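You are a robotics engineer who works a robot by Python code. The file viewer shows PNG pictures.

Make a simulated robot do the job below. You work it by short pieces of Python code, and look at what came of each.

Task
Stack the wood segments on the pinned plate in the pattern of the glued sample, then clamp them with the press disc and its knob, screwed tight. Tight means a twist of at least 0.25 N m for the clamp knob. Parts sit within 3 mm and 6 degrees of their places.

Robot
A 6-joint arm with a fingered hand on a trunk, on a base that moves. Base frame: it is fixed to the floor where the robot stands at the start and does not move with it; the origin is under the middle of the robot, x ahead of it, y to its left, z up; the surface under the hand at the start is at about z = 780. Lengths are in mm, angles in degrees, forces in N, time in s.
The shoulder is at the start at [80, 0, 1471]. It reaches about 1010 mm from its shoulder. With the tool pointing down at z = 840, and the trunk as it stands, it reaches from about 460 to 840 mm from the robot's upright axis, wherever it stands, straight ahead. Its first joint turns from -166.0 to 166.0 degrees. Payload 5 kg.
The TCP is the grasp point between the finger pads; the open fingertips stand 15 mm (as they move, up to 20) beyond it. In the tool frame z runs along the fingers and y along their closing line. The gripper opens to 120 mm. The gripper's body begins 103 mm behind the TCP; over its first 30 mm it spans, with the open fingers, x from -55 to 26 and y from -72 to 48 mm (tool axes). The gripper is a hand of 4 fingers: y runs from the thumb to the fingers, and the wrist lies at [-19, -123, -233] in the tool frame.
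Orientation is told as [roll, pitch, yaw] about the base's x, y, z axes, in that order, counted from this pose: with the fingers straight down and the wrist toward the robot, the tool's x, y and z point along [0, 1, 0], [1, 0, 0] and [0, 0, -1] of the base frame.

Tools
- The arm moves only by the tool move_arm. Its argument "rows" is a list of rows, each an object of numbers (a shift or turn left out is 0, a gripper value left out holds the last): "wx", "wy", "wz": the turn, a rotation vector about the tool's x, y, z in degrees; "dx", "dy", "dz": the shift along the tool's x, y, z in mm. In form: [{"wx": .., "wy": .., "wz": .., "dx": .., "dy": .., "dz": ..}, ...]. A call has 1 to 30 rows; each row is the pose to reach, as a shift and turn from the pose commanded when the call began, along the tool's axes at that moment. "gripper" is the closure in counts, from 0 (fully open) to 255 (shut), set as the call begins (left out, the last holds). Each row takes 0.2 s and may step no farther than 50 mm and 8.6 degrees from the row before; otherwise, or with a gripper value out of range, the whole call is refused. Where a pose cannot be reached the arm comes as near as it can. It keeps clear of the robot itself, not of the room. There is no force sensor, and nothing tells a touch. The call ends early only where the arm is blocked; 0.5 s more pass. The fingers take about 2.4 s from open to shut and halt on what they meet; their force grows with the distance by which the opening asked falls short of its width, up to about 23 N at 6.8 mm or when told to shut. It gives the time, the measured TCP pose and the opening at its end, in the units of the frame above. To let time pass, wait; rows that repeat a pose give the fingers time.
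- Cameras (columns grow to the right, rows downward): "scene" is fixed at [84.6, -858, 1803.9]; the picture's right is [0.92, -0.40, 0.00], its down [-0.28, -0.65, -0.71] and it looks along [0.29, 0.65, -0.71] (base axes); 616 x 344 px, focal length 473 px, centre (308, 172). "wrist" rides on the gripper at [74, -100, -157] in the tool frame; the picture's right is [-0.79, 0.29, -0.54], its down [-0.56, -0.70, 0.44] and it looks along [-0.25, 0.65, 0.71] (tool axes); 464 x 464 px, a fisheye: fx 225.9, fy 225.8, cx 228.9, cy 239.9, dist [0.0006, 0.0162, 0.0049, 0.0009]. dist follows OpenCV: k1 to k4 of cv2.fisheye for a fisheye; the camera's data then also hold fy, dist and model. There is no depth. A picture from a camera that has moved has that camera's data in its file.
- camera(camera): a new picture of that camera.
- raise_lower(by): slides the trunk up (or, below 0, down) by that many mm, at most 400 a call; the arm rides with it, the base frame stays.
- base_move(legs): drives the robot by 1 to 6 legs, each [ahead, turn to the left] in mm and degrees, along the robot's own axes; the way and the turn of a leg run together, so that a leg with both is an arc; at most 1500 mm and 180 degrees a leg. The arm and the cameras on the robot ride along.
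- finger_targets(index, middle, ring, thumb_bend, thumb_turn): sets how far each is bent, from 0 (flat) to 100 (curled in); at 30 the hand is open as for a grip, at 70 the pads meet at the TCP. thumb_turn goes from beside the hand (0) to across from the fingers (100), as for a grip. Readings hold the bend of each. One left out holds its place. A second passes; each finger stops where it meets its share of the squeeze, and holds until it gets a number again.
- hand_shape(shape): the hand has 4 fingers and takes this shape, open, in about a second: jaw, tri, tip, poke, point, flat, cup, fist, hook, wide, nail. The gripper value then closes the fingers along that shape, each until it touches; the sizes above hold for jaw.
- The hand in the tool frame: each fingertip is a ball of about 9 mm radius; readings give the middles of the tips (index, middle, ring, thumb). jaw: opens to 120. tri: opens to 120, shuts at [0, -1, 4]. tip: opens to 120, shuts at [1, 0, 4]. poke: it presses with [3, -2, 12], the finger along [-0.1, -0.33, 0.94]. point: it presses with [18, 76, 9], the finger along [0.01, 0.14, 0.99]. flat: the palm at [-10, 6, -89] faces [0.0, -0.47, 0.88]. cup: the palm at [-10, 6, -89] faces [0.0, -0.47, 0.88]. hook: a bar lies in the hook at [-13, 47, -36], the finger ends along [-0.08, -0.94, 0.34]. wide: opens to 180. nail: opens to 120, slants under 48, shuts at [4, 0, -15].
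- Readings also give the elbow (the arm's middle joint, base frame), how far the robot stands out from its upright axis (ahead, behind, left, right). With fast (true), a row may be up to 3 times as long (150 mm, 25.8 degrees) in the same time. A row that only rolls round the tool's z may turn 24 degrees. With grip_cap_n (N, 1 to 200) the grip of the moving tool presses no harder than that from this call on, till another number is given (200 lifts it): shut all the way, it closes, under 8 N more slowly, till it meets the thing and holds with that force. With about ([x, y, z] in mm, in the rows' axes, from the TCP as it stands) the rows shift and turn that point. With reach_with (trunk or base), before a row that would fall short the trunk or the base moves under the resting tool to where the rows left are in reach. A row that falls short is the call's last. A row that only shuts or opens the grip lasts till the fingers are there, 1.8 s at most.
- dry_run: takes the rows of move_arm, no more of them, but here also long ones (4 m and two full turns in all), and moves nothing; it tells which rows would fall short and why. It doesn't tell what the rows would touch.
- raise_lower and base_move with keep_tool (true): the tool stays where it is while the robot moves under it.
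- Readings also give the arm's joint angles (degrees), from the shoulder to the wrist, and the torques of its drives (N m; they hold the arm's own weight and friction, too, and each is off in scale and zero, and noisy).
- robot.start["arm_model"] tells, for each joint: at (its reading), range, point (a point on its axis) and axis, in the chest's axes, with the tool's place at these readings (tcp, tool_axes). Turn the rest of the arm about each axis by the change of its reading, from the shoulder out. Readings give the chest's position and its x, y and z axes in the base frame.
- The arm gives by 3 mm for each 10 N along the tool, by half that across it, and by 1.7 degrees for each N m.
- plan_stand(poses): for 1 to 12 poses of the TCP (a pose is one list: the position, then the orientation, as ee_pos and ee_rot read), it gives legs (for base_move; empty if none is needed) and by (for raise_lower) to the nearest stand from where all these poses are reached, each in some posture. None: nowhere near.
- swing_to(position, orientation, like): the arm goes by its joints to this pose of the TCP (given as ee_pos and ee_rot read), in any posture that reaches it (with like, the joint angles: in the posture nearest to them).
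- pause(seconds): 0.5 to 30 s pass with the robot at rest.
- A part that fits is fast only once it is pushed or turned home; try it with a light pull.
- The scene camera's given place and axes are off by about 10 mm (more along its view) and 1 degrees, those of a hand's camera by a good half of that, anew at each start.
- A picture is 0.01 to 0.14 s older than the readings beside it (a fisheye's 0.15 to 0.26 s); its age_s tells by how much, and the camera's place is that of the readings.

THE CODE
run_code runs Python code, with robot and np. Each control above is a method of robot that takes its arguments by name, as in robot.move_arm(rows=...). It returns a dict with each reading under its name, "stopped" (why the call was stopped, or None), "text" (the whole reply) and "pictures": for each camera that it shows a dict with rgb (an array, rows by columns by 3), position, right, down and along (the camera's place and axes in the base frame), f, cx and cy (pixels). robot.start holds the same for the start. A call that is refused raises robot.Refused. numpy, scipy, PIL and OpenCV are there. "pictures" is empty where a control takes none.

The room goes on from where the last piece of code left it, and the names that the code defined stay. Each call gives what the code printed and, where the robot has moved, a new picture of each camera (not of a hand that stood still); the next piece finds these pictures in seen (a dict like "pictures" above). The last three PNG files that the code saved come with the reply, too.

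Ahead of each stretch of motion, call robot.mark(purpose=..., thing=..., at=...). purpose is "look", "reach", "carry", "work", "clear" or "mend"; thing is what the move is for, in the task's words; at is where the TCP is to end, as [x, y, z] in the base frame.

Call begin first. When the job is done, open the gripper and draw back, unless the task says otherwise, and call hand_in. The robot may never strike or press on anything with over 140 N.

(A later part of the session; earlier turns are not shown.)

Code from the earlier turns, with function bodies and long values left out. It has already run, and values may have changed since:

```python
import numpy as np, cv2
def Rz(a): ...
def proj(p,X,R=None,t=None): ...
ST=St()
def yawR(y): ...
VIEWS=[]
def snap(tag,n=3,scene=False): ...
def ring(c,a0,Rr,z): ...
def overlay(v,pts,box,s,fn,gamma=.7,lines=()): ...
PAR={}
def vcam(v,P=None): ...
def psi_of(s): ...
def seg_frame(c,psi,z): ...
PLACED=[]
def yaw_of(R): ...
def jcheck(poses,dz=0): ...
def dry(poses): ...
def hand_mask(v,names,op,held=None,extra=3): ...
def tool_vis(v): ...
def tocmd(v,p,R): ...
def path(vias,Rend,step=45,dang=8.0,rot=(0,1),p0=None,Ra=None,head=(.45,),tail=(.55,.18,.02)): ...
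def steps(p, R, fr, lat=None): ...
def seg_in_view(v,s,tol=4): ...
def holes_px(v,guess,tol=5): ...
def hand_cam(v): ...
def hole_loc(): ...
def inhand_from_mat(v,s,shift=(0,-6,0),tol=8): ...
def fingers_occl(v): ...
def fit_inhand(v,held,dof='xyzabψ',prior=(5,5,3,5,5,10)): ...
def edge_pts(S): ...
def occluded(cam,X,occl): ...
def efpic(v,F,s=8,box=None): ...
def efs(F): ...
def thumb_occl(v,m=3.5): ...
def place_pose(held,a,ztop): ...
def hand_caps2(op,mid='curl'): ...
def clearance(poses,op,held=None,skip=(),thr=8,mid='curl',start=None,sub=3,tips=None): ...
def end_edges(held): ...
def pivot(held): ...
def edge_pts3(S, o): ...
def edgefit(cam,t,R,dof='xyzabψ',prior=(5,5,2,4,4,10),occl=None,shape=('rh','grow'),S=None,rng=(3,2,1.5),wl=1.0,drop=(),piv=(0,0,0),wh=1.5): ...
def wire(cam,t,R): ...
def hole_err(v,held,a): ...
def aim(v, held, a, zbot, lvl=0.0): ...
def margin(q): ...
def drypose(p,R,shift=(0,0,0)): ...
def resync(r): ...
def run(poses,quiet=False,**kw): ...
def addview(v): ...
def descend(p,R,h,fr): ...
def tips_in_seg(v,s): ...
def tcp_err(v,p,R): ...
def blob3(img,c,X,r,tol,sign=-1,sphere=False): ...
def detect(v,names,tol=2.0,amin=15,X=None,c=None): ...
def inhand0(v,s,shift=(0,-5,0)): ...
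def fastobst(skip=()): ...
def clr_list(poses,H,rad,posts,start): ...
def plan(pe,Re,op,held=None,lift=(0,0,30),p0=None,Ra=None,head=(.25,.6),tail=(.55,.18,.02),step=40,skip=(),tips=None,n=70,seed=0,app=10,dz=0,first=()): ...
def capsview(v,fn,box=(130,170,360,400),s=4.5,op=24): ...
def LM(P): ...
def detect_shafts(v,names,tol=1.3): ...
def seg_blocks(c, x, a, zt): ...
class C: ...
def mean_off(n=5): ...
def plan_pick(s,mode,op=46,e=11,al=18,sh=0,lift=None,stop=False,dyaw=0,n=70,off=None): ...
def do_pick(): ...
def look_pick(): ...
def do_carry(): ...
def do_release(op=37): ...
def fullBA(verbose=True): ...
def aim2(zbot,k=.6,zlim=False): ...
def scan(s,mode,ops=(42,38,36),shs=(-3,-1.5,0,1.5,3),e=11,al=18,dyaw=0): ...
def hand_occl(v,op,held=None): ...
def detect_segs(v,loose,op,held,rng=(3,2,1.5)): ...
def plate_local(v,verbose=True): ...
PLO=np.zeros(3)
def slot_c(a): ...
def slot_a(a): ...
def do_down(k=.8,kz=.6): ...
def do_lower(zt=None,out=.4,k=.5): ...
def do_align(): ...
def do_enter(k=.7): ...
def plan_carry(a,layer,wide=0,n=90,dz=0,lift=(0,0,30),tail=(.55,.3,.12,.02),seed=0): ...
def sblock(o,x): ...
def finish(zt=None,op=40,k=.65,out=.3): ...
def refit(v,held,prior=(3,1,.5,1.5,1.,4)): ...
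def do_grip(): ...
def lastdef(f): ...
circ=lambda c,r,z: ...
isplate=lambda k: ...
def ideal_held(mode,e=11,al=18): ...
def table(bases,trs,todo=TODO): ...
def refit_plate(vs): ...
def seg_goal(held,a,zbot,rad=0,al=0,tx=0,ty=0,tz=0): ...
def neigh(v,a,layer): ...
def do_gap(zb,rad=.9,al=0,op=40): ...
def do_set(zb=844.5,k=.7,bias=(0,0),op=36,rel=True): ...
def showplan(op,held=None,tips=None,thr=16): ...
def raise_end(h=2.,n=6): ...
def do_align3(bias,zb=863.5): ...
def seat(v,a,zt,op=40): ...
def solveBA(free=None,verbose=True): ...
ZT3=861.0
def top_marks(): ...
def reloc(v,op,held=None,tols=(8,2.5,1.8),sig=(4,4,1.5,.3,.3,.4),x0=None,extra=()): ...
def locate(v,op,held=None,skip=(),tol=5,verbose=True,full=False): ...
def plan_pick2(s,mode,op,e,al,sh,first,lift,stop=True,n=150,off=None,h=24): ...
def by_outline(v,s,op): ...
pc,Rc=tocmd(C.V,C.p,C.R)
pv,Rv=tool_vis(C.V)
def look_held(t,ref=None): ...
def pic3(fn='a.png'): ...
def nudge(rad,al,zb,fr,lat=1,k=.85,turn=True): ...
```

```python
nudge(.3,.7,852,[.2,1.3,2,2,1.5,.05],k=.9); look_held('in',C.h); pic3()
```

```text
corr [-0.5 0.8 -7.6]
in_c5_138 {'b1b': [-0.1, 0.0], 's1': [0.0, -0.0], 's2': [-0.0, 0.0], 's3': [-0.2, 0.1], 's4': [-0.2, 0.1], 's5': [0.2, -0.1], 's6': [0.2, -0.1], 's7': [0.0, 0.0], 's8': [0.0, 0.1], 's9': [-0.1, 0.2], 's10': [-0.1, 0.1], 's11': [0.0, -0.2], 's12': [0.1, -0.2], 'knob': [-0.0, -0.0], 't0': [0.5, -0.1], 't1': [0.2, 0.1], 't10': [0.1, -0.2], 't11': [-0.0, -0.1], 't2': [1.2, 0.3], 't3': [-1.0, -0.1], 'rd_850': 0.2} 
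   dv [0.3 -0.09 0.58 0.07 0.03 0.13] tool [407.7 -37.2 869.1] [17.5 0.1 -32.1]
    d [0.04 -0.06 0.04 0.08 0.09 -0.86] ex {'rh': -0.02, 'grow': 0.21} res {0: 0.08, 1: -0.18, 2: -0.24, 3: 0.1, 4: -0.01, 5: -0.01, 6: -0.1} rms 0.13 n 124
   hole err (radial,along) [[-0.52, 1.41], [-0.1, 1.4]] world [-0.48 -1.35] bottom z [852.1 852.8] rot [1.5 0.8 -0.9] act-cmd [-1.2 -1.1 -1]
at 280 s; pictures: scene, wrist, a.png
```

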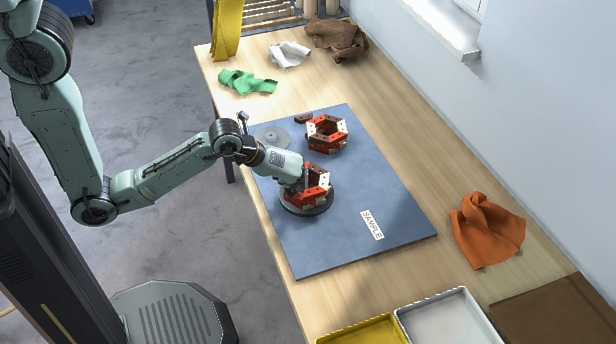

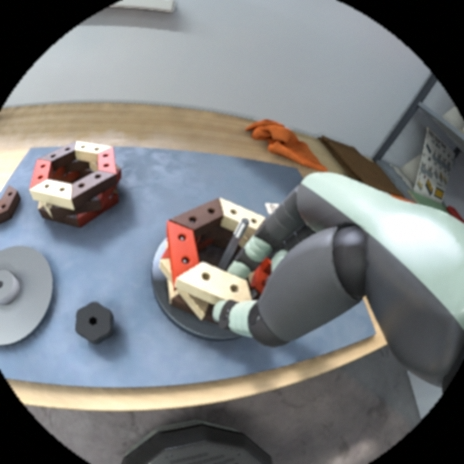

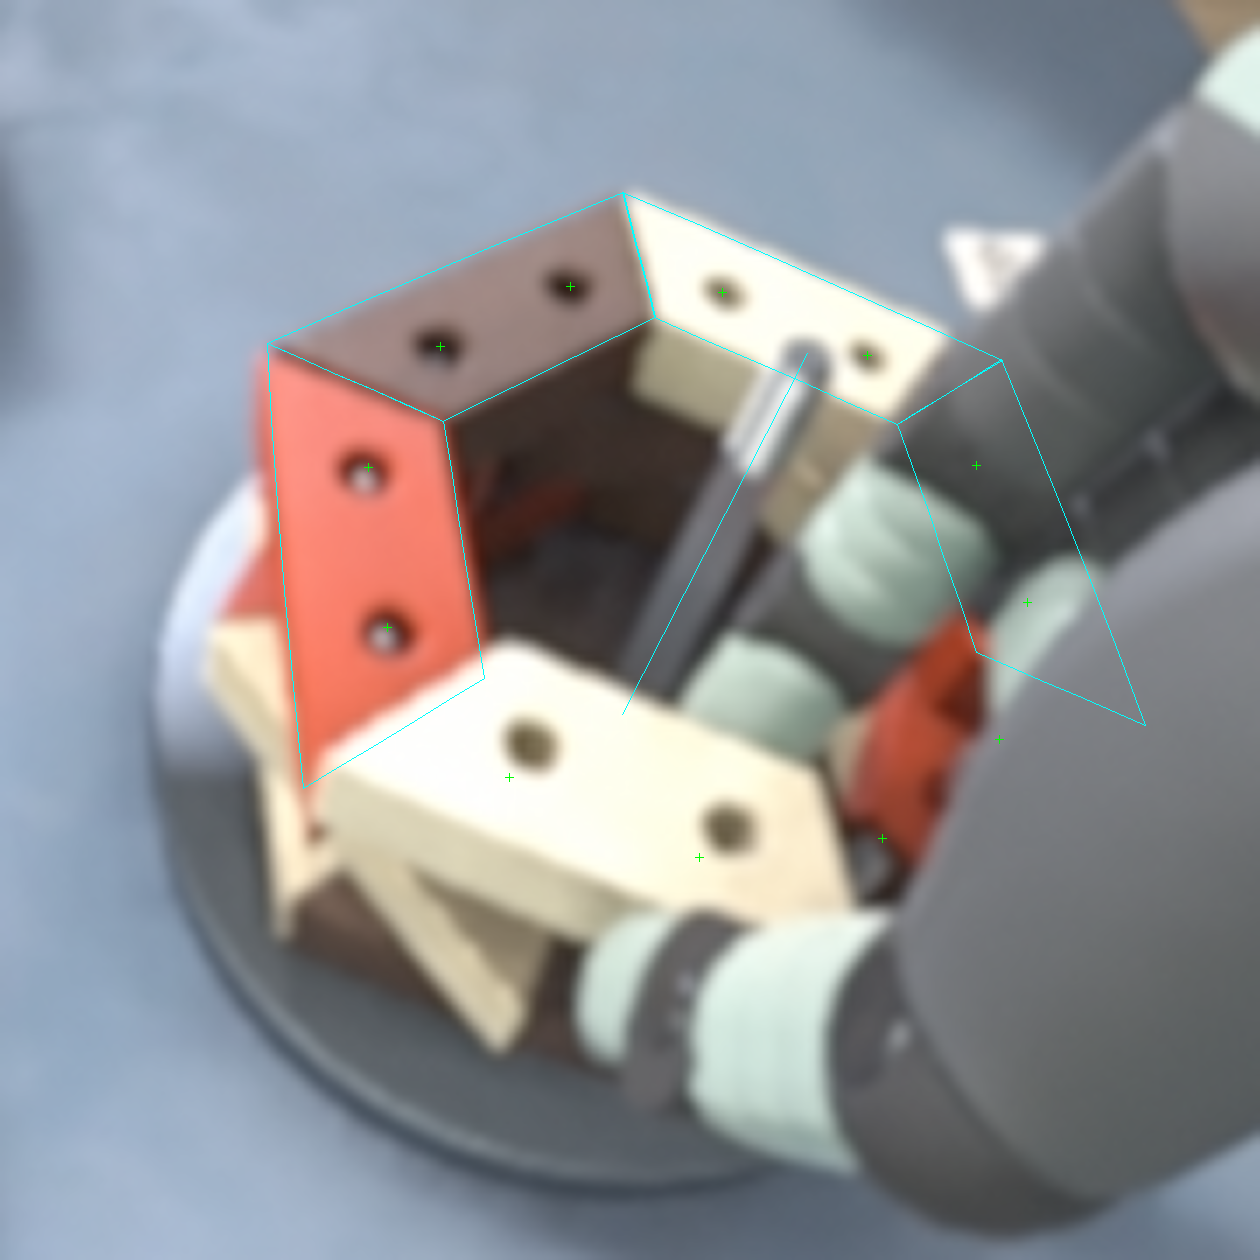

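```python
nudge(.1,-.5,844.8,[1.5,2,2,1.5,.5,.05],lat=4,k=.9,turn=False)
C.V=snap('dn_c5_%d'%len(VIEWS)); locate(C.V,24,C.h); h2,F=refit(C.V,C.h,prior=(3,1,2,4,2,4)); e,z=hole_err(C.V,h2,C.a)
print([(op,clearance([tool_vis(C.V)],op,skip=('mat',),thr=9)) for op in (32,36,40)])
if z<848.5: do_release(35); neigh(C.V,slot_a(-152),3)
```

```text
corr [0.8 1.6 -7.7]
dn_c5_139 {'b1b': [0.1, -0.0], 's1': [-0.0, 0.0], 's2': [0.0, 0.1], 's3': [-0.0, 0.1], 's4': [-0.0, 0.0], 's5': [0.2, -0.0], 's6': [-0.1, -0.1], 's7': [-0.1, 0.1], 's8': [0.0, 0.0], 's9': [-0.1, 0.2], 's10': [-0.1, 0.1], 's11': [-0.0, -0.3], 's12': [0.0, -0.3], 't0': [0.1, -0.0], 't1': [0.3, 0.5], 't10': [-0.4, -0.3], 't11': [-0.4, -0.2], 't2': [0.8, 0.4]} 
   dv [-0.88 0.2 -1.14 0.08 0.12 0.24] tool [408.4 -35.9 861.4] [17.5 0 -32.1]
    d [0.08 0.29 0.41 1.17 0.85 1.03] ex {'rh': 0.12, 'grow': 0.17} res {0: 0.03, 1: -0.29, 2: -0.18, 3: 0.13, 4: 0.05, 5: -0.03, 6: 0.09} rms 0.16 n 121
   hole err (radial,along) [[-0.06, 0.47], [-0.1, 0.44]] world [-0.17 -0.43] bottom z [844.3 845.5] rot [2.7 1.7 0.1] act-cmd [-1.3 -1.3 -1.1]
[(32, {'rod': (3.3, 'ix', 0), 'placed': (8.1, 'th', 0)}), (36, {'rod': (2.8, 'ix', 0), 'placed': (8.9, 'th', 0)}), (40, {'rod': (2.4, 'ix', 0)})]
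t 282.8 pos [408.7, -34.5, 862.0] rot [17.5, 0.0, -32.3] cmd [409.7 -34.6 862.5] [17.5 0.1 -32.1] open 33.8 stop None
   tips [[1.2, 26.6, 5.1], [-12.2, -3.6, -57.2], [-33.1, -7.8, -66.6], [0.2, -27.9, 3.7]] q [8.7, -9.6, 0.0, 125.1, -1.3, -75.1, 29.5] chest z 1374.5
rel_c5_140 {'b1b': [0.0, -0.0], 's1': [-0.1, 0.0], 's2': [-0.1, 0.1], 's3': [-0.2, 0.1], 's4': [-0.0, 0.0], 's5': [0.1, -0.1], 's6': [0.2, -0.2], 's7': [0.0, 0.1], 's8': [0.0, 0.1], 's9': [-0.0, 0.2], 's10': [-0.0, 0.1], 's11': [0.1, -0.3], 's12': [0.1, -0.2], 't0': [0.3, -0.1], 't1': [-0.8, 0.4], 't10': [0.2, -0.0], 't11': [0.1, -0.0], 't2': [1.1, 0.1], 'rd_820': 0.9} 
   dv [-0.56 0.57 -1.55 0.08 0.1 0.21] tool [408.9 -34.9 860.7] [17.5 0 -32.1]
   neighbour r4 side +1 intrudes (outer,inner) [0.24 0.18] d [-0.36 -0 0 0 0 -0.13] ex {} res {8: -1.13} rms 1.13 n 1
numpy/_core/fromnumeric.py:3860: RuntimeWarning: Mean of empty slice.
  return _methods._mean(a, axis=axis, dtype=dtype,
numpy/_core/_methods.py:144: RuntimeWarning: invalid value encountered in scalar divide
  ret = ret.dtype.type(ret / rcount)
   neighbour c5 side -1 intrudes (outer,inner) [0 0] d [0 0 0 0 0 0] ex {} res {} rms nan n 0
at 283 s; pictures: scene, wrist, c.png
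```

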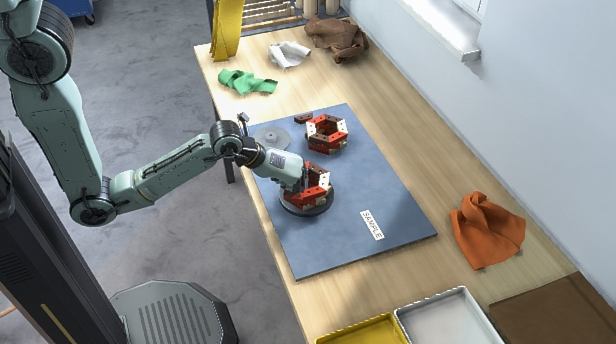

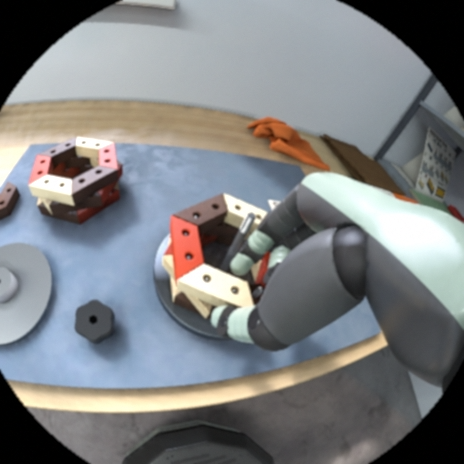

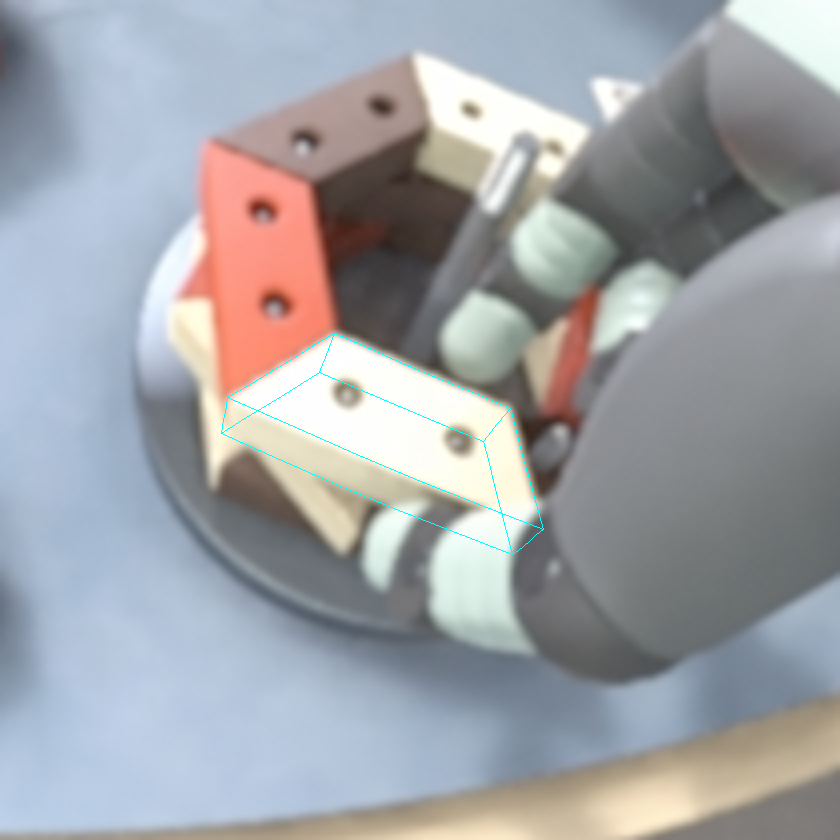

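```python
seat(C.V,148,ZT3,35)
scan('b1','F',ops=(42,38,36),shs=(-4.5,-3,-1.5,0),e=11.5)
sx=-yawR(yaw_of(ST.cR))[:,0]
plan_pick2('b1','F',38,11.5,18,-2.5,[sx*3.5+[0,0,3],sx*6+[0,0,14]],sx*2+[0,0,30],n=300,h=30); showplan(38,thr=25)
d=np.mean([tool_vis(v)[0]-v['cp'] for v in VIEWS[-2:]],0)
print([clearance([(p+d,R)],38,thr=25,skip=('mat',)) for p,R in C.ps])
```

```text
seat d [0.93 -0.24 0.68 -0.28 2.41 0.5] ex {} res {0: -0.02, 1: 0.01, 2: -0.08, 3: 0.05, 6: -0.05} rms 0.12 n 86
b1 42 -4.5:b1=4.7 sample=4.9 | -3:sample=3.4 b1=6.2 | -1.5:sample=1.9 b1=7.7 | 0:sample=0.5 b1=7.5
b1 38 -4.5:b1=2.8 sample=5.5 | -3:b1=4.2 sample=4.0 | -1.5:sample=2.6 b1=5.8 | 0:sample=1.1 b1=5.6
b1 36 -4.5:b1=1.7 sample=5.9 | -3:b1=3.2 sample=4.4 | -1.5:b1=4.7 sample=3.0 | 0:b1=4.5 sample=1.5
   plan rows 15 clear [7 18 26 27 35 48 68 93 46 38 23 14 10 9 9] joints (np.float64(5.3), 9, np.float64(15.9), array([-36, 44, 43, -39, -98, 133]))
   at grasp {'b1': (4.7, 'ix', 2), 'sample': (3.5, 'ix', 2)} rows 17 (np.float64(5.3), 11, np.float64(15.9), array([-36, 44, 43, -39, -98, 133])) every row is in reach
[[408.0, -38.0, 865.0], [407.0, -40.0, 876.0], [406.0, -41.0, 896.0], [388.0, -39.0, 908.0], [392.0, -9.0, 907.0], [410.0, 26.0, 906.0], [428.0, 60.0, 904.0], [448.0, 94.0, 902.0], [467.0, 127.0, 899.0], [488.0, 160.0, 896.0], [509.0, 192.0, 892.0], [533.0, 223.0, 886.0], [557.0, 245.0, 866.0], [568.0, 253.0, 849.0], [574.0, 256.0, 841.0], [575.0, 257.0, 839.0], [575.0, 257.0, 838.0]]
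{'rod': (3.1, 'ix', 0), 'pins': (14.6, 'th', 0), 'placed': (4.7, 'th', 0), 'sample': (14.1, 'ix', 16), 'b1': (19.6, 'ix', 16)}
[{'rod': (5.4, 'ix', 0), 'pins': (14.7, 'ix', 0), 'placed': (4.7, 'th', 0)}, {'rod': (7.8, 'ix', 0), 'pins': (17.0, 'ix', 0), 'placed': (8.8, 'th', 0)}, {'rod': (10.2, 'ix', 0), 'placed': (24.8, 'th', 0)}, {}, {}, {}, {}, {}, {}, {}, {}, {}, {'sample': (22.9, 'ix', 0)}, {'sample': (16.5, 'ix', 0)}, {'b1': (22.7, 'ix', 0), 'sample': (14.7, 'ix', 0)}, {'b1': (19.9, 'ix', 0), 'sample': (14.2, 'ix', 0)}, {'b1': (19.6, 'ix', 0), 'sample': (14.1, 'ix', 0)}]
at 283 s; pictures: scene, wrist
```

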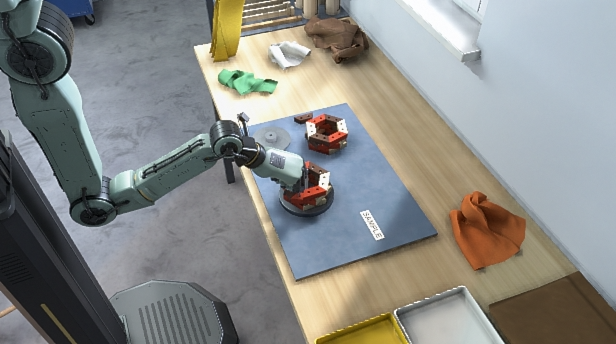

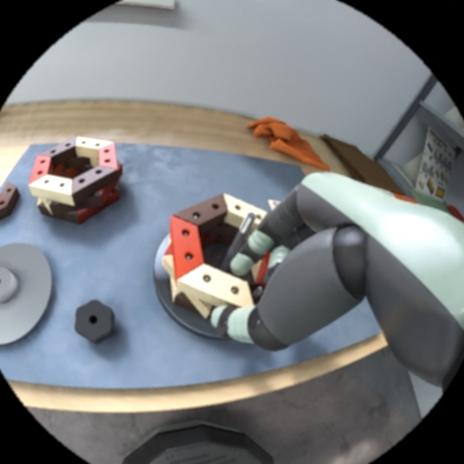

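```python
do_pick()
F=by_outline(C.V,'b1',38); print(tips_in_seg(C.V,'b1'),tcp_err(C.V,C.p,C.R))
c=vcam(C.V); X=LM(PAR); overlay(C.V,[proj(c,X['s%d'%i]) for i in range(1,13)],(120,150,340,370),5,'a.png',.7,lines=wire(c,*seg_frame(PAR['b1'],psi_of('b1'),PAR['g'][0])))
```

```text
t 286.6 pos [572.4, 256.0, 838.5] rot [18.1, 0.2, -92.3] cmd [575.5 256.8 838.4] [18 0.1 -92.4] open 35.8 stop None
   tips [[1.5, 28.0, 4.6], [-12.4, -4.0, -56.0], [-33.1, -7.8, -66.6], [0.2, -29.1, 3.7]] q [-36.1, 43.3, 0.0, 44.6, -39.1, -98.8, 132.3] chest z 1374.5
at_b1_141 {'b1a': [0.0, -0.2], 's1': [-0.1, -0.1], 's2': [-0.1, -0.1], 's3': [-0.3, 0.0], 's4': [-0.0, -0.1], 's5': [-0.2, -0.1], 's6': [0.0, -0.1], 's7': [0.1, -0.0], 's8': [0.2, 0.0], 's9': [0.1, 0.2], 's10': [0.1, 0.2], 's11': [0.0, 0.2], 's12': [0.5, 0.4], 't1': [-0.1, -0.3], 'rd_850': 0.2, 'rd_865': 0.3} 
   dv [-0.19 0.33 1.34 -0.06 -0.25 -0.1] tool [571.7 254.5 838] [18.2 0.1 -92.4]
   {} [[-27.8, 12.7, 25.6], [29.3, 14.4, 26.1]] tcp err (x,y,up) [-2.3 1.6 31.1] rot [0.1 -0.2 0.1]
   outline d [-0.04 0.9 0 0 0 0.08] ex {'rh': -0.0, 'grow': -0.15} res {0: -0.01, 1: -0.3, 2: -0.09, 3: 0.41, 4: -0.11, 5: 0.17, 6: 0.53} rms 0.24 n 116
[[-27.8, 11.8, 25.6], [29.3, 13.5, 26.1]] tcp err (x,y,up) [-1.4 1.6 31.1] rot [0.1 -0.2 0.1]
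at 287 s; pictures: scene, wrist, a.png
```

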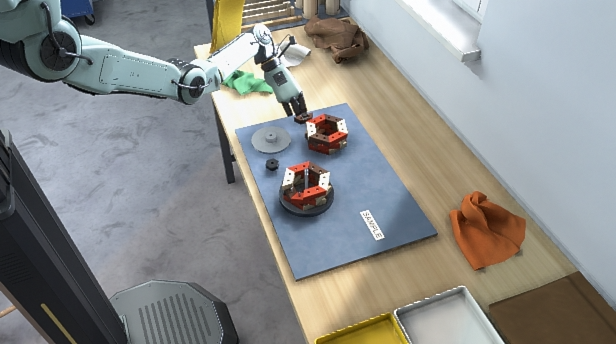

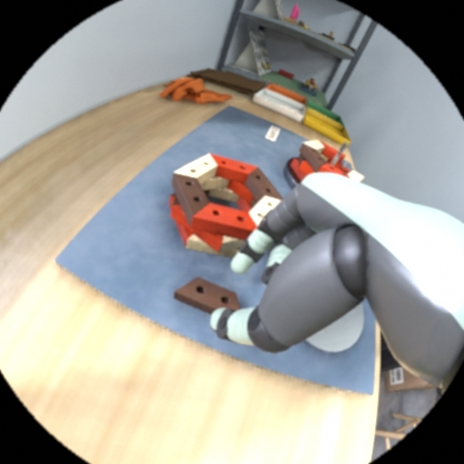

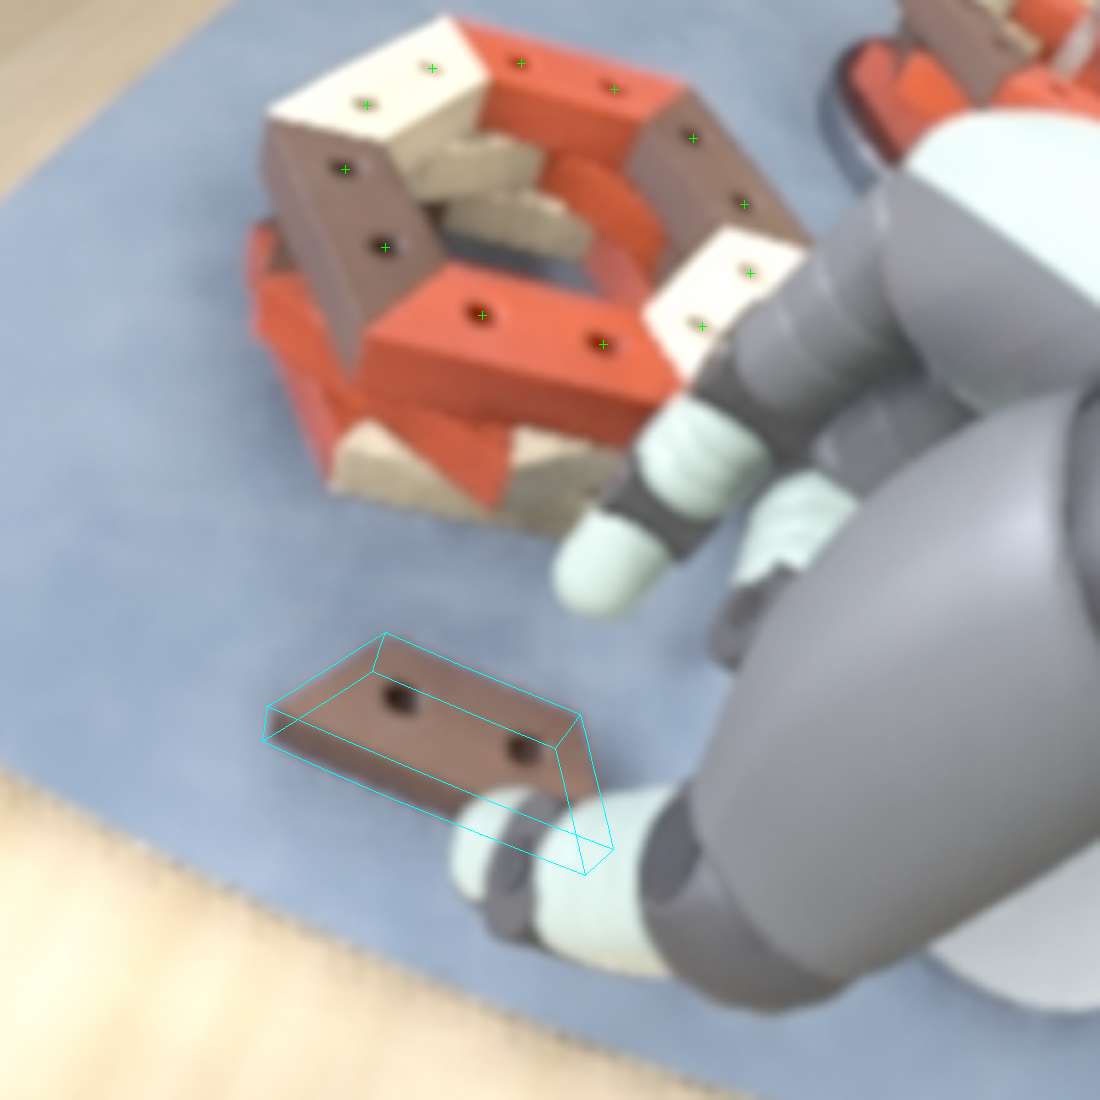

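```python
pc,Rc=tocmd(C.V,C.p,C.R); ps=steps(pc,Rc,[3,6,6,6,5,3.5,1.3,.2],lat=1); print(jcheck(ps),dry(ps)[:25]); run(ps)
C.V=snap('at_b1_%d'%len(VIEWS)); locate(C.V,38,skip=('b1',)); by_outline(C.V,'b1',38); print(tips_in_seg(C.V,'b1'),tcp_err(C.V,C.p,C.R))
pv,Rv=tool_vis(C.V)
if np.abs(pv-C.p).max()<3.2:
    do_grip(); plan_carry(-152,3,wide=2.5,n=300,lift=(0,3,40)); raise_end(3); showplan(24,C.held,C.V['tips'],20)
```

```text
(np.float64(17.5), 0, np.float64(3.9), array([-36, 47, 31, -39, -92, 138])) every row is in reach
fin
t 288.3 pos [575.2, 259.7, 807.0] rot [18.1, 0.2, -92.3] cmd [577 258.3 807.3] [17.8 -0 -92.6] open 35.9 stop None
   tips [[1.5, 28.0, 4.6], [-12.4, -4.0, -56.0], [-33.1, -7.8, -66.6], [0.2, -29.1, 3.7]] q [-36.2, 46.3, 0.0, 33.5, -38.6, -92.5, 137.4] chest z 1374.5
at_b1_142 {'b1a': [0.2, -0.1], 's1': [0.0, 0.1], 's2': [-0.1, -0.0], 's3': [-0.1, -0.1], 's4': [-0.1, 0.1], 's5': [0.1, -0.1], 's6': [-0.1, -0.2], 's7': [-0.0, 0.0], 's8': [0.2, 0.0], 's9': [-0.0, -0.0], 's10': [0.2, 0.3], 's11': [-0.5, -0.2], 's12': [0.1, 0.1], 'rd_850': -0.3, 'rd_865': 0.3} 
   dv [1.57 0.27 0.34 -0.01 -0.04 0.12] tool [575.6 257.3 807.1] [18.1 0.2 -92.2]
   outline d [-0.19 0.8 0 0 0 0.2] ex {'rh': -0.03, 'grow': -0.06} res {0: 0.02, 1: -0.47, 2: -0.12, 3: 0.66, 4: -0.26, 5: 0.29, 6: 0.53} rms 0.34 n 147
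[[-24.7, 8.0, -5.4], [32.4, 9.8, -4.8]] tcp err (x,y,up) [2.3 -1.5 0.1] rot [0.2 -0.1 0.3]
t 289.0 pos [574.7, 257.1, 807.6] rot [18.1, 0.1, -92.3] cmd [577 258.3 807.3] [17.8 -0 -92.6] open 21.9 stop None
   tips [[0.6, 20.7, 6.7], [-12.4, -4.0, -56.0], [-33.1, -7.8, -66.6], [0.5, -22.2, 4.2]] q [-36.1, 46.4, 0.0, 33.4, -38.7, -92.5, 137.4] chest z 1374.5
t 289.8 pos [575.4, 259.2, 807.4] rot [18.1, 0.3, -92.3] cmd [577 258.3 807.3] [17.8 -0 -92.6] open 20.4 stop None
   tips [[3.5, 16.5, 4.1], [-11.2, -4.1, -61.4], [-32.9, -8.5, -70.9], [1.0, -21.1, 3.9]] q [-36.2, 46.3, 0.0, 33.5, -38.5, -92.4, 137.5] chest z 1374.5
grip_b1_143 {'s1': [-0.2, -0.1], 's2': [-0.0, 0.1], 's3': [-0.0, -0.0], 's4': [-0.0, -0.1], 's5': [0.4, -0.0], 's6': [-0.1, 0.0], 's7': [-0.2, -0.0], 's8': [0.0, 0.1], 's9': [0.1, -0.0], 's10': [0.0, 0.1], 's11': [0.2, 0.2], 's12': [0.0, -0.1], 'rd_850': -0.1, 'rd_865': 0.4} 
   dv [0.65 -0.08 -0.14 0.04 -0.06 0.04] tool [575.3 258.5 806.5] [18.1 0.3 -92.2]
   dz 0.59
   hole dist 25.40 turn -0.3 in hand [11.5 -0.9 2] 
    planar d [0.03 0.92 0 0 0 -0.16] ex {'rh': 0.19, 'grow': -0.07} res {0: -0.08, 1: -1.02, 2: -0.14, 3: 0.61, 4: -0.14, 5: 0.23, 6: 0.38} rms 0.28 n 120 
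    free d [-0.22 0.1 -0.05 1.92 2.14 -0.69] ex {'rh': 0.12, 'grow': -0.27} res {0: 0.03, 1: -1.22, 2: -0.1, 3: 0.23, 4: -0.16, 5: 0.21, 6: -0.07} rms 0.18 n 121
   plan rows 20 clear [7 13 20 27 29 30 35 42 52 64 44 36 31 24 21 16 6 4 3 3] joints (np.float64(11.2), 16, np.float64(16.8), array([29, 13, 103, 41, -104, -37]))
   every row is in reach
   down [(872, {'rod': (1.5, 'ix', 0)}), (860.5, {'rod': (1.5, 'ix', 0), 'placed': (4.1, 'th', 0)})]
[[577.0, 260.0, 817.0], [577.0, 261.0, 836.0], [570.0, 253.0, 862.0], [553.0, 233.0, 875.0], [535.0, 211.0, 884.0], [518.0, 188.0, 891.0], [503.0, 163.0, 897.0], [489.0, 138.0, 902.0], [476.0, 111.0, 906.0], [463.0, 85.0, 909.0], [451.0, 58.0, 913.0], [440.0, 31.0, 916.0], [429.0, 3.0, 918.0], [419.0, -25.0, 921.0], [410.0, -53.0, 924.0], [412.0, -75.0, 913.0], [417.0, -80.0, 899.0], [420.0, -81.0, 890.0], [421.0, -82.0, 887.0], [422.0, -82.0, 886.0]]
{'sample': (10.6, 'ix', 0), 'rod': (4.5, 'ix', 19), 'placed': (9.3, 'seg', 19), 'pins': (11.1, 'seg', 19)}
at 290 s; pictures: scene, wrist, a.png
```

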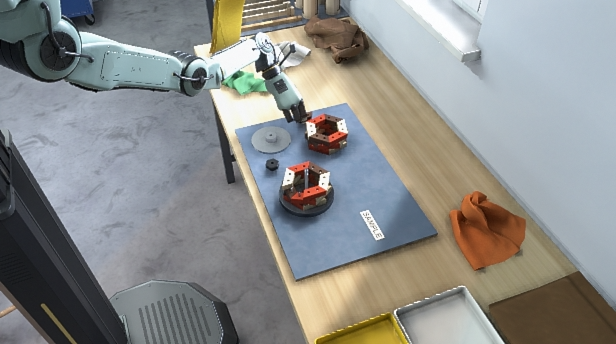

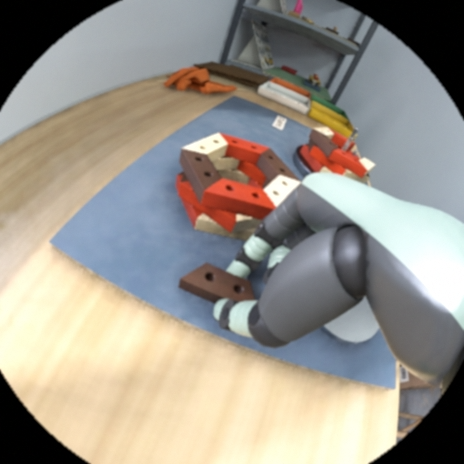

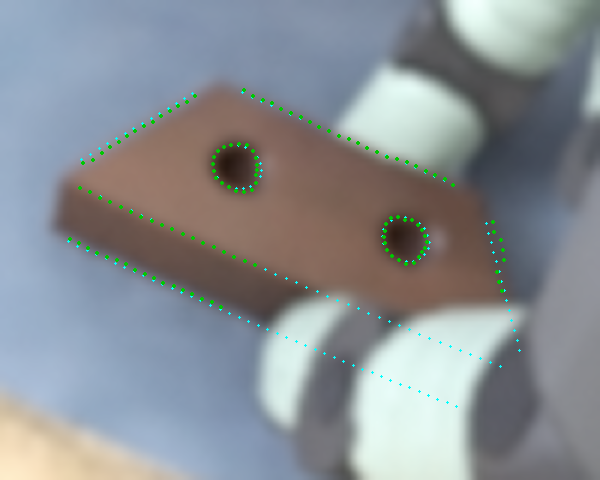

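```python
do_carry(); neigh(C.V,C.a,3); pic3(); efpic(C.V,C.F,8).save('b.png')
print(clearance([tool_vis(C.V)],24,tips=C.V['tips'],skip=('mat',),thr=9),[(zt,clearance([place_pose(C.h,C.a,zt)],24,tips=C.V['tips'],skip=('mat',),thr=6)) for zt in (876,868,863)])
```

```text
t 294.5 pos [420.1, -81.4, 885.6] rot [17.8, -0.1, 28.7] cmd [421.7 -81.7 886.4] [18.1 0.3 28.6] open 19.2 stop None
   tips [[1.6, 17.3, 5.3], [-11.4, -3.5, -70.9], [-32.5, -5.2, -77.9], [1.0, -21.1, 2.5]] q [29.5, 12.2, 0.0, 104.3, 41.3, -103.8, -37.2] chest z 1374.5
pp_b1_144 {'s1': [0.1, -0.2], 's2': [0.0, 0.1], 's5': [0.1, 0.1], 's6': [0.1, 0.0], 's7': [-0.0, 0.0], 's8': [-0.1, 0.0], 's9': [-0.1, 0.0], 's10': [-0.2, 0.1], 's11': [0.2, -0.1], 's12': [-0.1, -0.1], 'knob': [-0.1, 0.0], 'hub': [0.1, 0.0], 't1': [-0.3, -0.1], 't2': [0.3, 0.1], 't3': [0.2, -0.0], 't4': [0.3, 0.0]} 
   dv [-0.79 -2.4 -0.59 0.03 0.13 0.05] tool [420.2 -82 885.9] [17.9 0 28.8]
    d [-0.24 0.19 -0.15 -0.44 0.26 1.11] ex {'rh': 0.02, 'grow': -0.27} res {0: 0.09, 1: 0.09, 2: -0.41, 3: 0.51, 4: 0.03, 5: -0.09, 6: 0.04} rms 0.20 n 113
   hole err (radial,along) [[-0.13, 2.17], [-0.7, 2.16]] world [1.38 -1.72] bottom z [869.5 869.4] rot [-0.3 0.6 1.3] act-cmd [-1.5 -0.3 -0.5]
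   neighbour r4 side +1 intrudes (outer,inner) [-0.16 -0.18] d [0.37 0 0 0 0 -0.06] ex {} res {2: 0.03} rms 0.22 n 10
   neighbour c5 side -1 intrudes (outer,inner) [-0.27 -0.18] d [-0.05 -0.24 0 0 0 -0.18] ex {} res {2: -0.31, 3: -0.09, 4: 0.14, 5: 0.06, 7: 0.08} rms 0.15 n 62
{'rod': (4.7, 'ix', 0)} [(876, {'rod': (2.7, 'ix', 0)}), (868, {'rod': (2.7, 'ix', 0), 'placed': (4.7, 'ix', 0)}), (863, {'rod': (2.7, 'ix', 0), 'placed': (4.6, 'ix', 0)})]
at 294 s; pictures: scene, wrist, a.png, b.png
```

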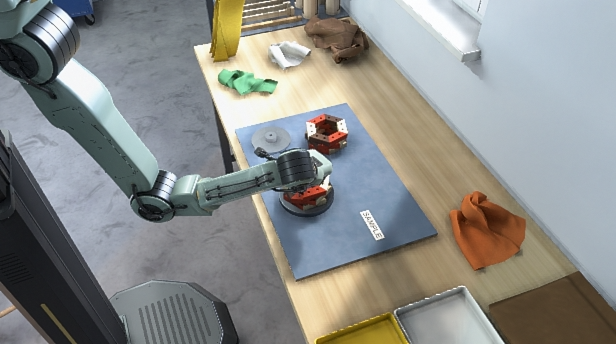

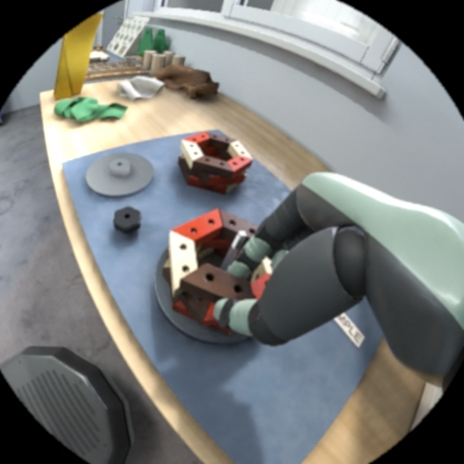

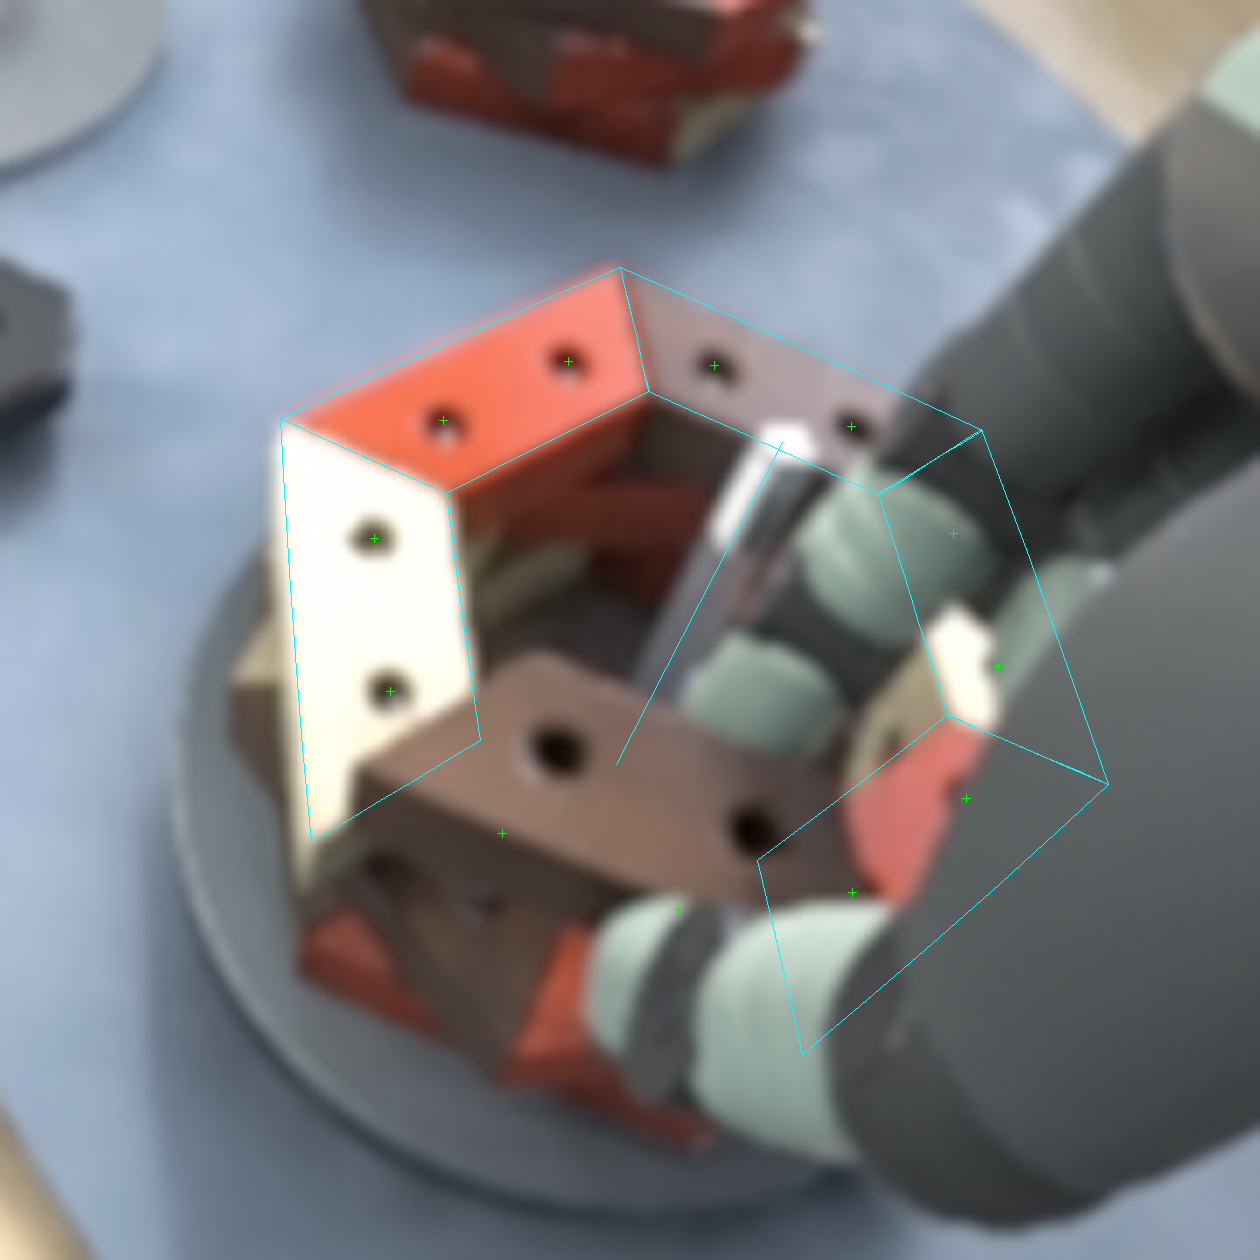

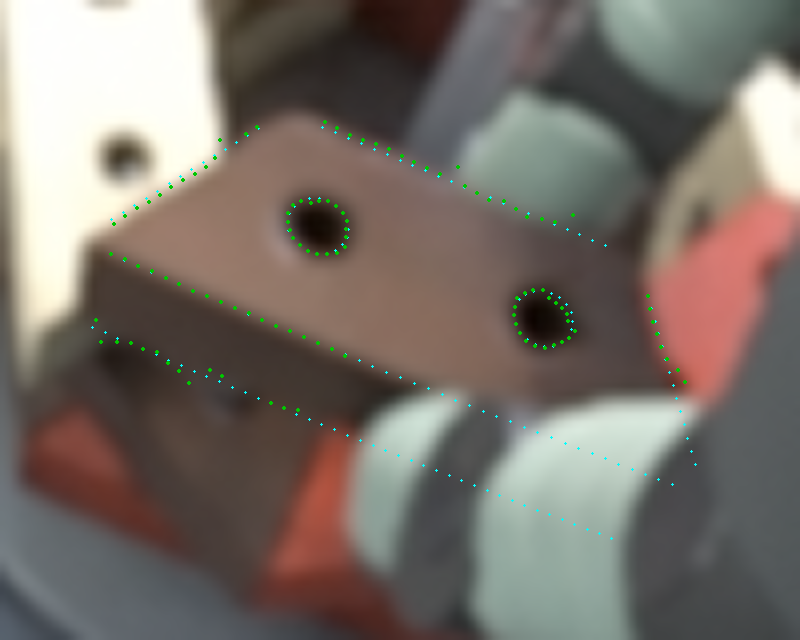

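```python
nudge(1.8,-.45,863.3,[2,2.5,1.5,.05],lat=2,k=.9); look_held('pp2',C.h); pic3()
```

```text
corr [-3.1 1 -6.1]
pp2_b1_145 {'s1': [-0.0, -0.1], 's2': [-0.1, 0.1], 's7': [0.2, 0.1], 's8': [0.1, -0.0], 's9': [-0.1, 0.0], 's10': [-0.1, -0.1], 'knob': [-0.2, -0.0], 'hub': [0.1, 0.0], 't1': [-0.2, 0.1], 't2': [0.5, 0.2], 't3': [-0.1, -0.2], 't4': [0.3, -0.1]} 
   dv [-0.34 -1.36 1.11 0.07 0.12 0.13] tool [417.9 -81.9 879.1] [18.1 -0.1 27.4]
    d [-0.21 0.12 -0.15 -0.04 0.27 0.05] ex {'rh': -0.0, 'grow': -0.35} res {0: 0.05, 1: -0.1, 2: -0.46, 3: 0.32, 4: 0.04, 5: 0.01, 6: -0.21} rms 0.23 n 113
   hole err (radial,along) [[0.95, 1.05], [0.99, 1.05]] world [-0.37 -1.38] bottom z [862.6 862.4] rot [-0.5 1 -0.1] act-cmd [-0.7 -1.2 -1.2]
at 295 s; pictures: scene, wrist, a.png
```

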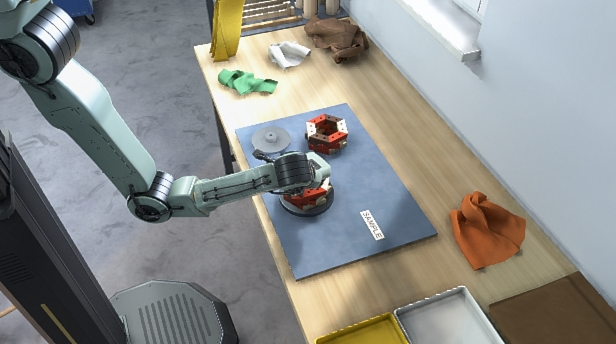

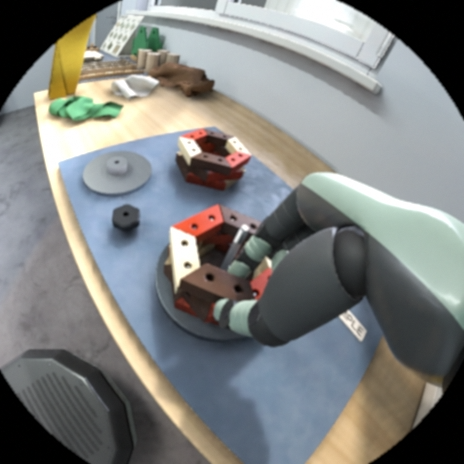

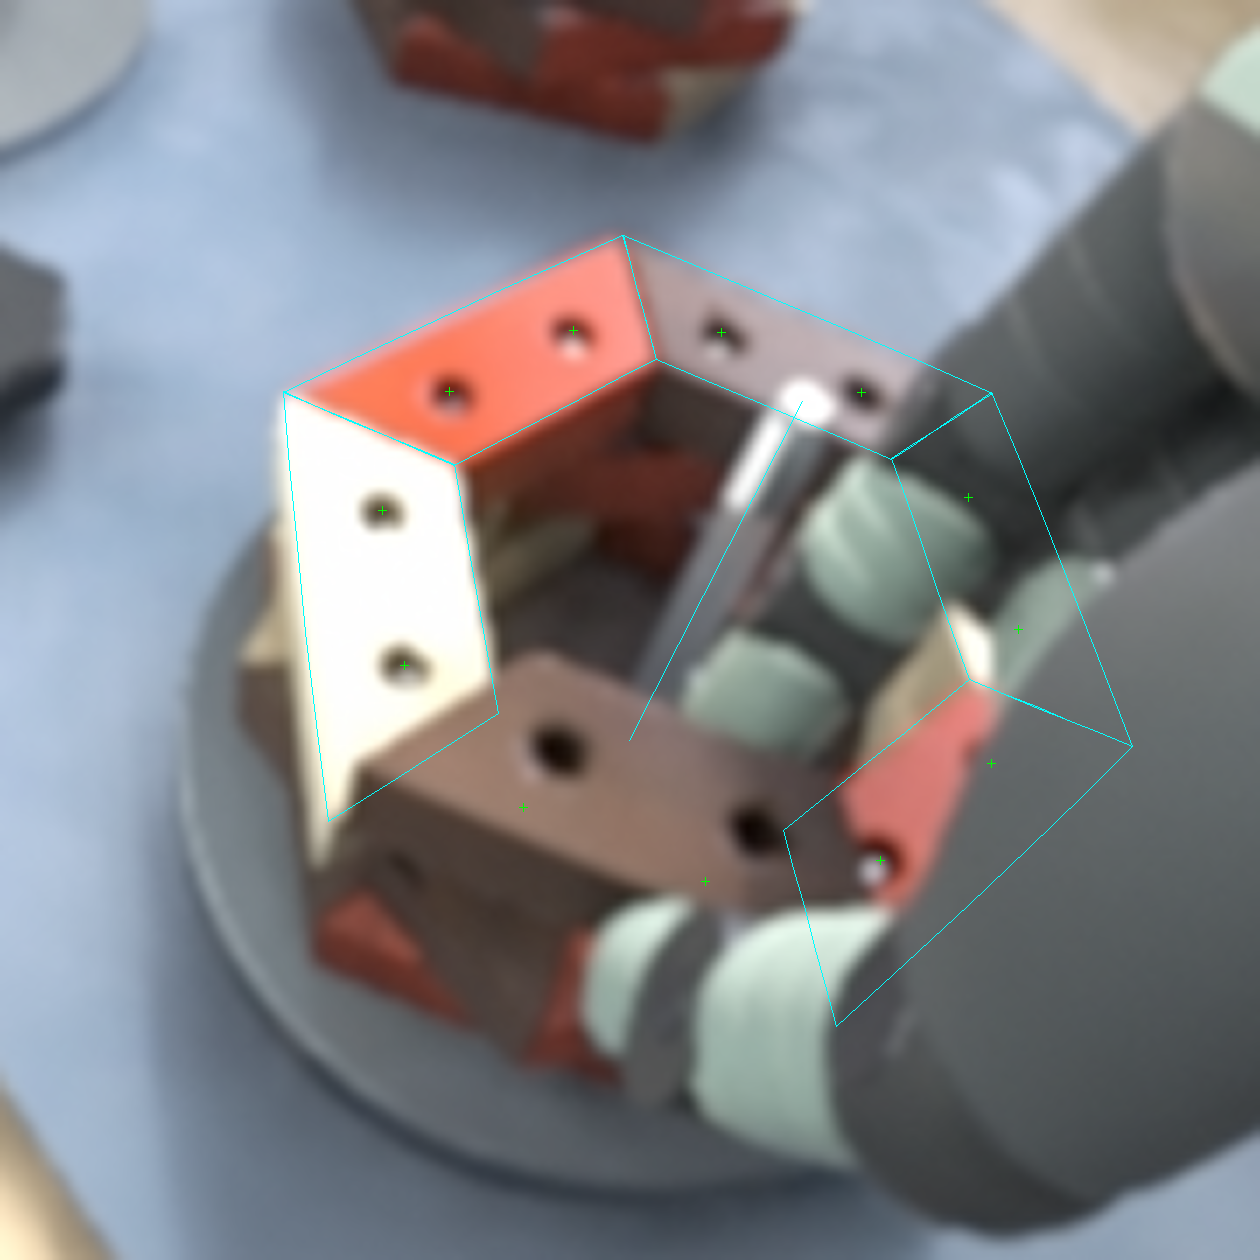

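```python
nudge(1.7,-.45,858.2,[.05,1,1.7,1.3,.05],lat=1,k=.95); look_held('pp2',C.h); pic3()
```

```text
corr [-1.3 0.9 -4.3]
pp2_b1_146 {'s1': [-0.1, -0.2], 's2': [0.0, 0.1], 's7': [-0.1, 0.1], 's8': [-0.0, -0.0], 's9': [-0.3, -0.0], 's10': [-0.2, -0.0], 's11': [0.0, -0.0], 's12': [0.2, -0.1], 'knob': [-0.1, -0.1], 'hub': [0.2, 0.1], 't1': [0.0, 0.2], 't8': [0.2, 1.0], 't2': [0.3, 0.1], 't3': [-0.0, -0.2], 't4': [0.3, -0.4]} 
   dv [-0.13 -1.41 0.6 0.18 0.1 0.21] tool [416 -81.6 875.6] [18.1 0 27.4]
    d [0 0.05 -0.06 -0.15 -0.21 0.13] ex {'rh': -0.0, 'grow': -0.37} res {0: 0.1, 1: -0.01, 2: -0.59, 3: 0.23, 4: 0.01, 5: 0.04, 6: -0.35} rms 0.20 n 114
   hole err (radial,along) [[2.61, -0.09], [2.6, -0.09]] world [-2.35 -1.14] bottom z [859.2 858.9] rot [-0.6 0.7 0] act-cmd [-1.4 -1.9 -0.4]
at 296 s; pictures: scene, wrist, a.png
```

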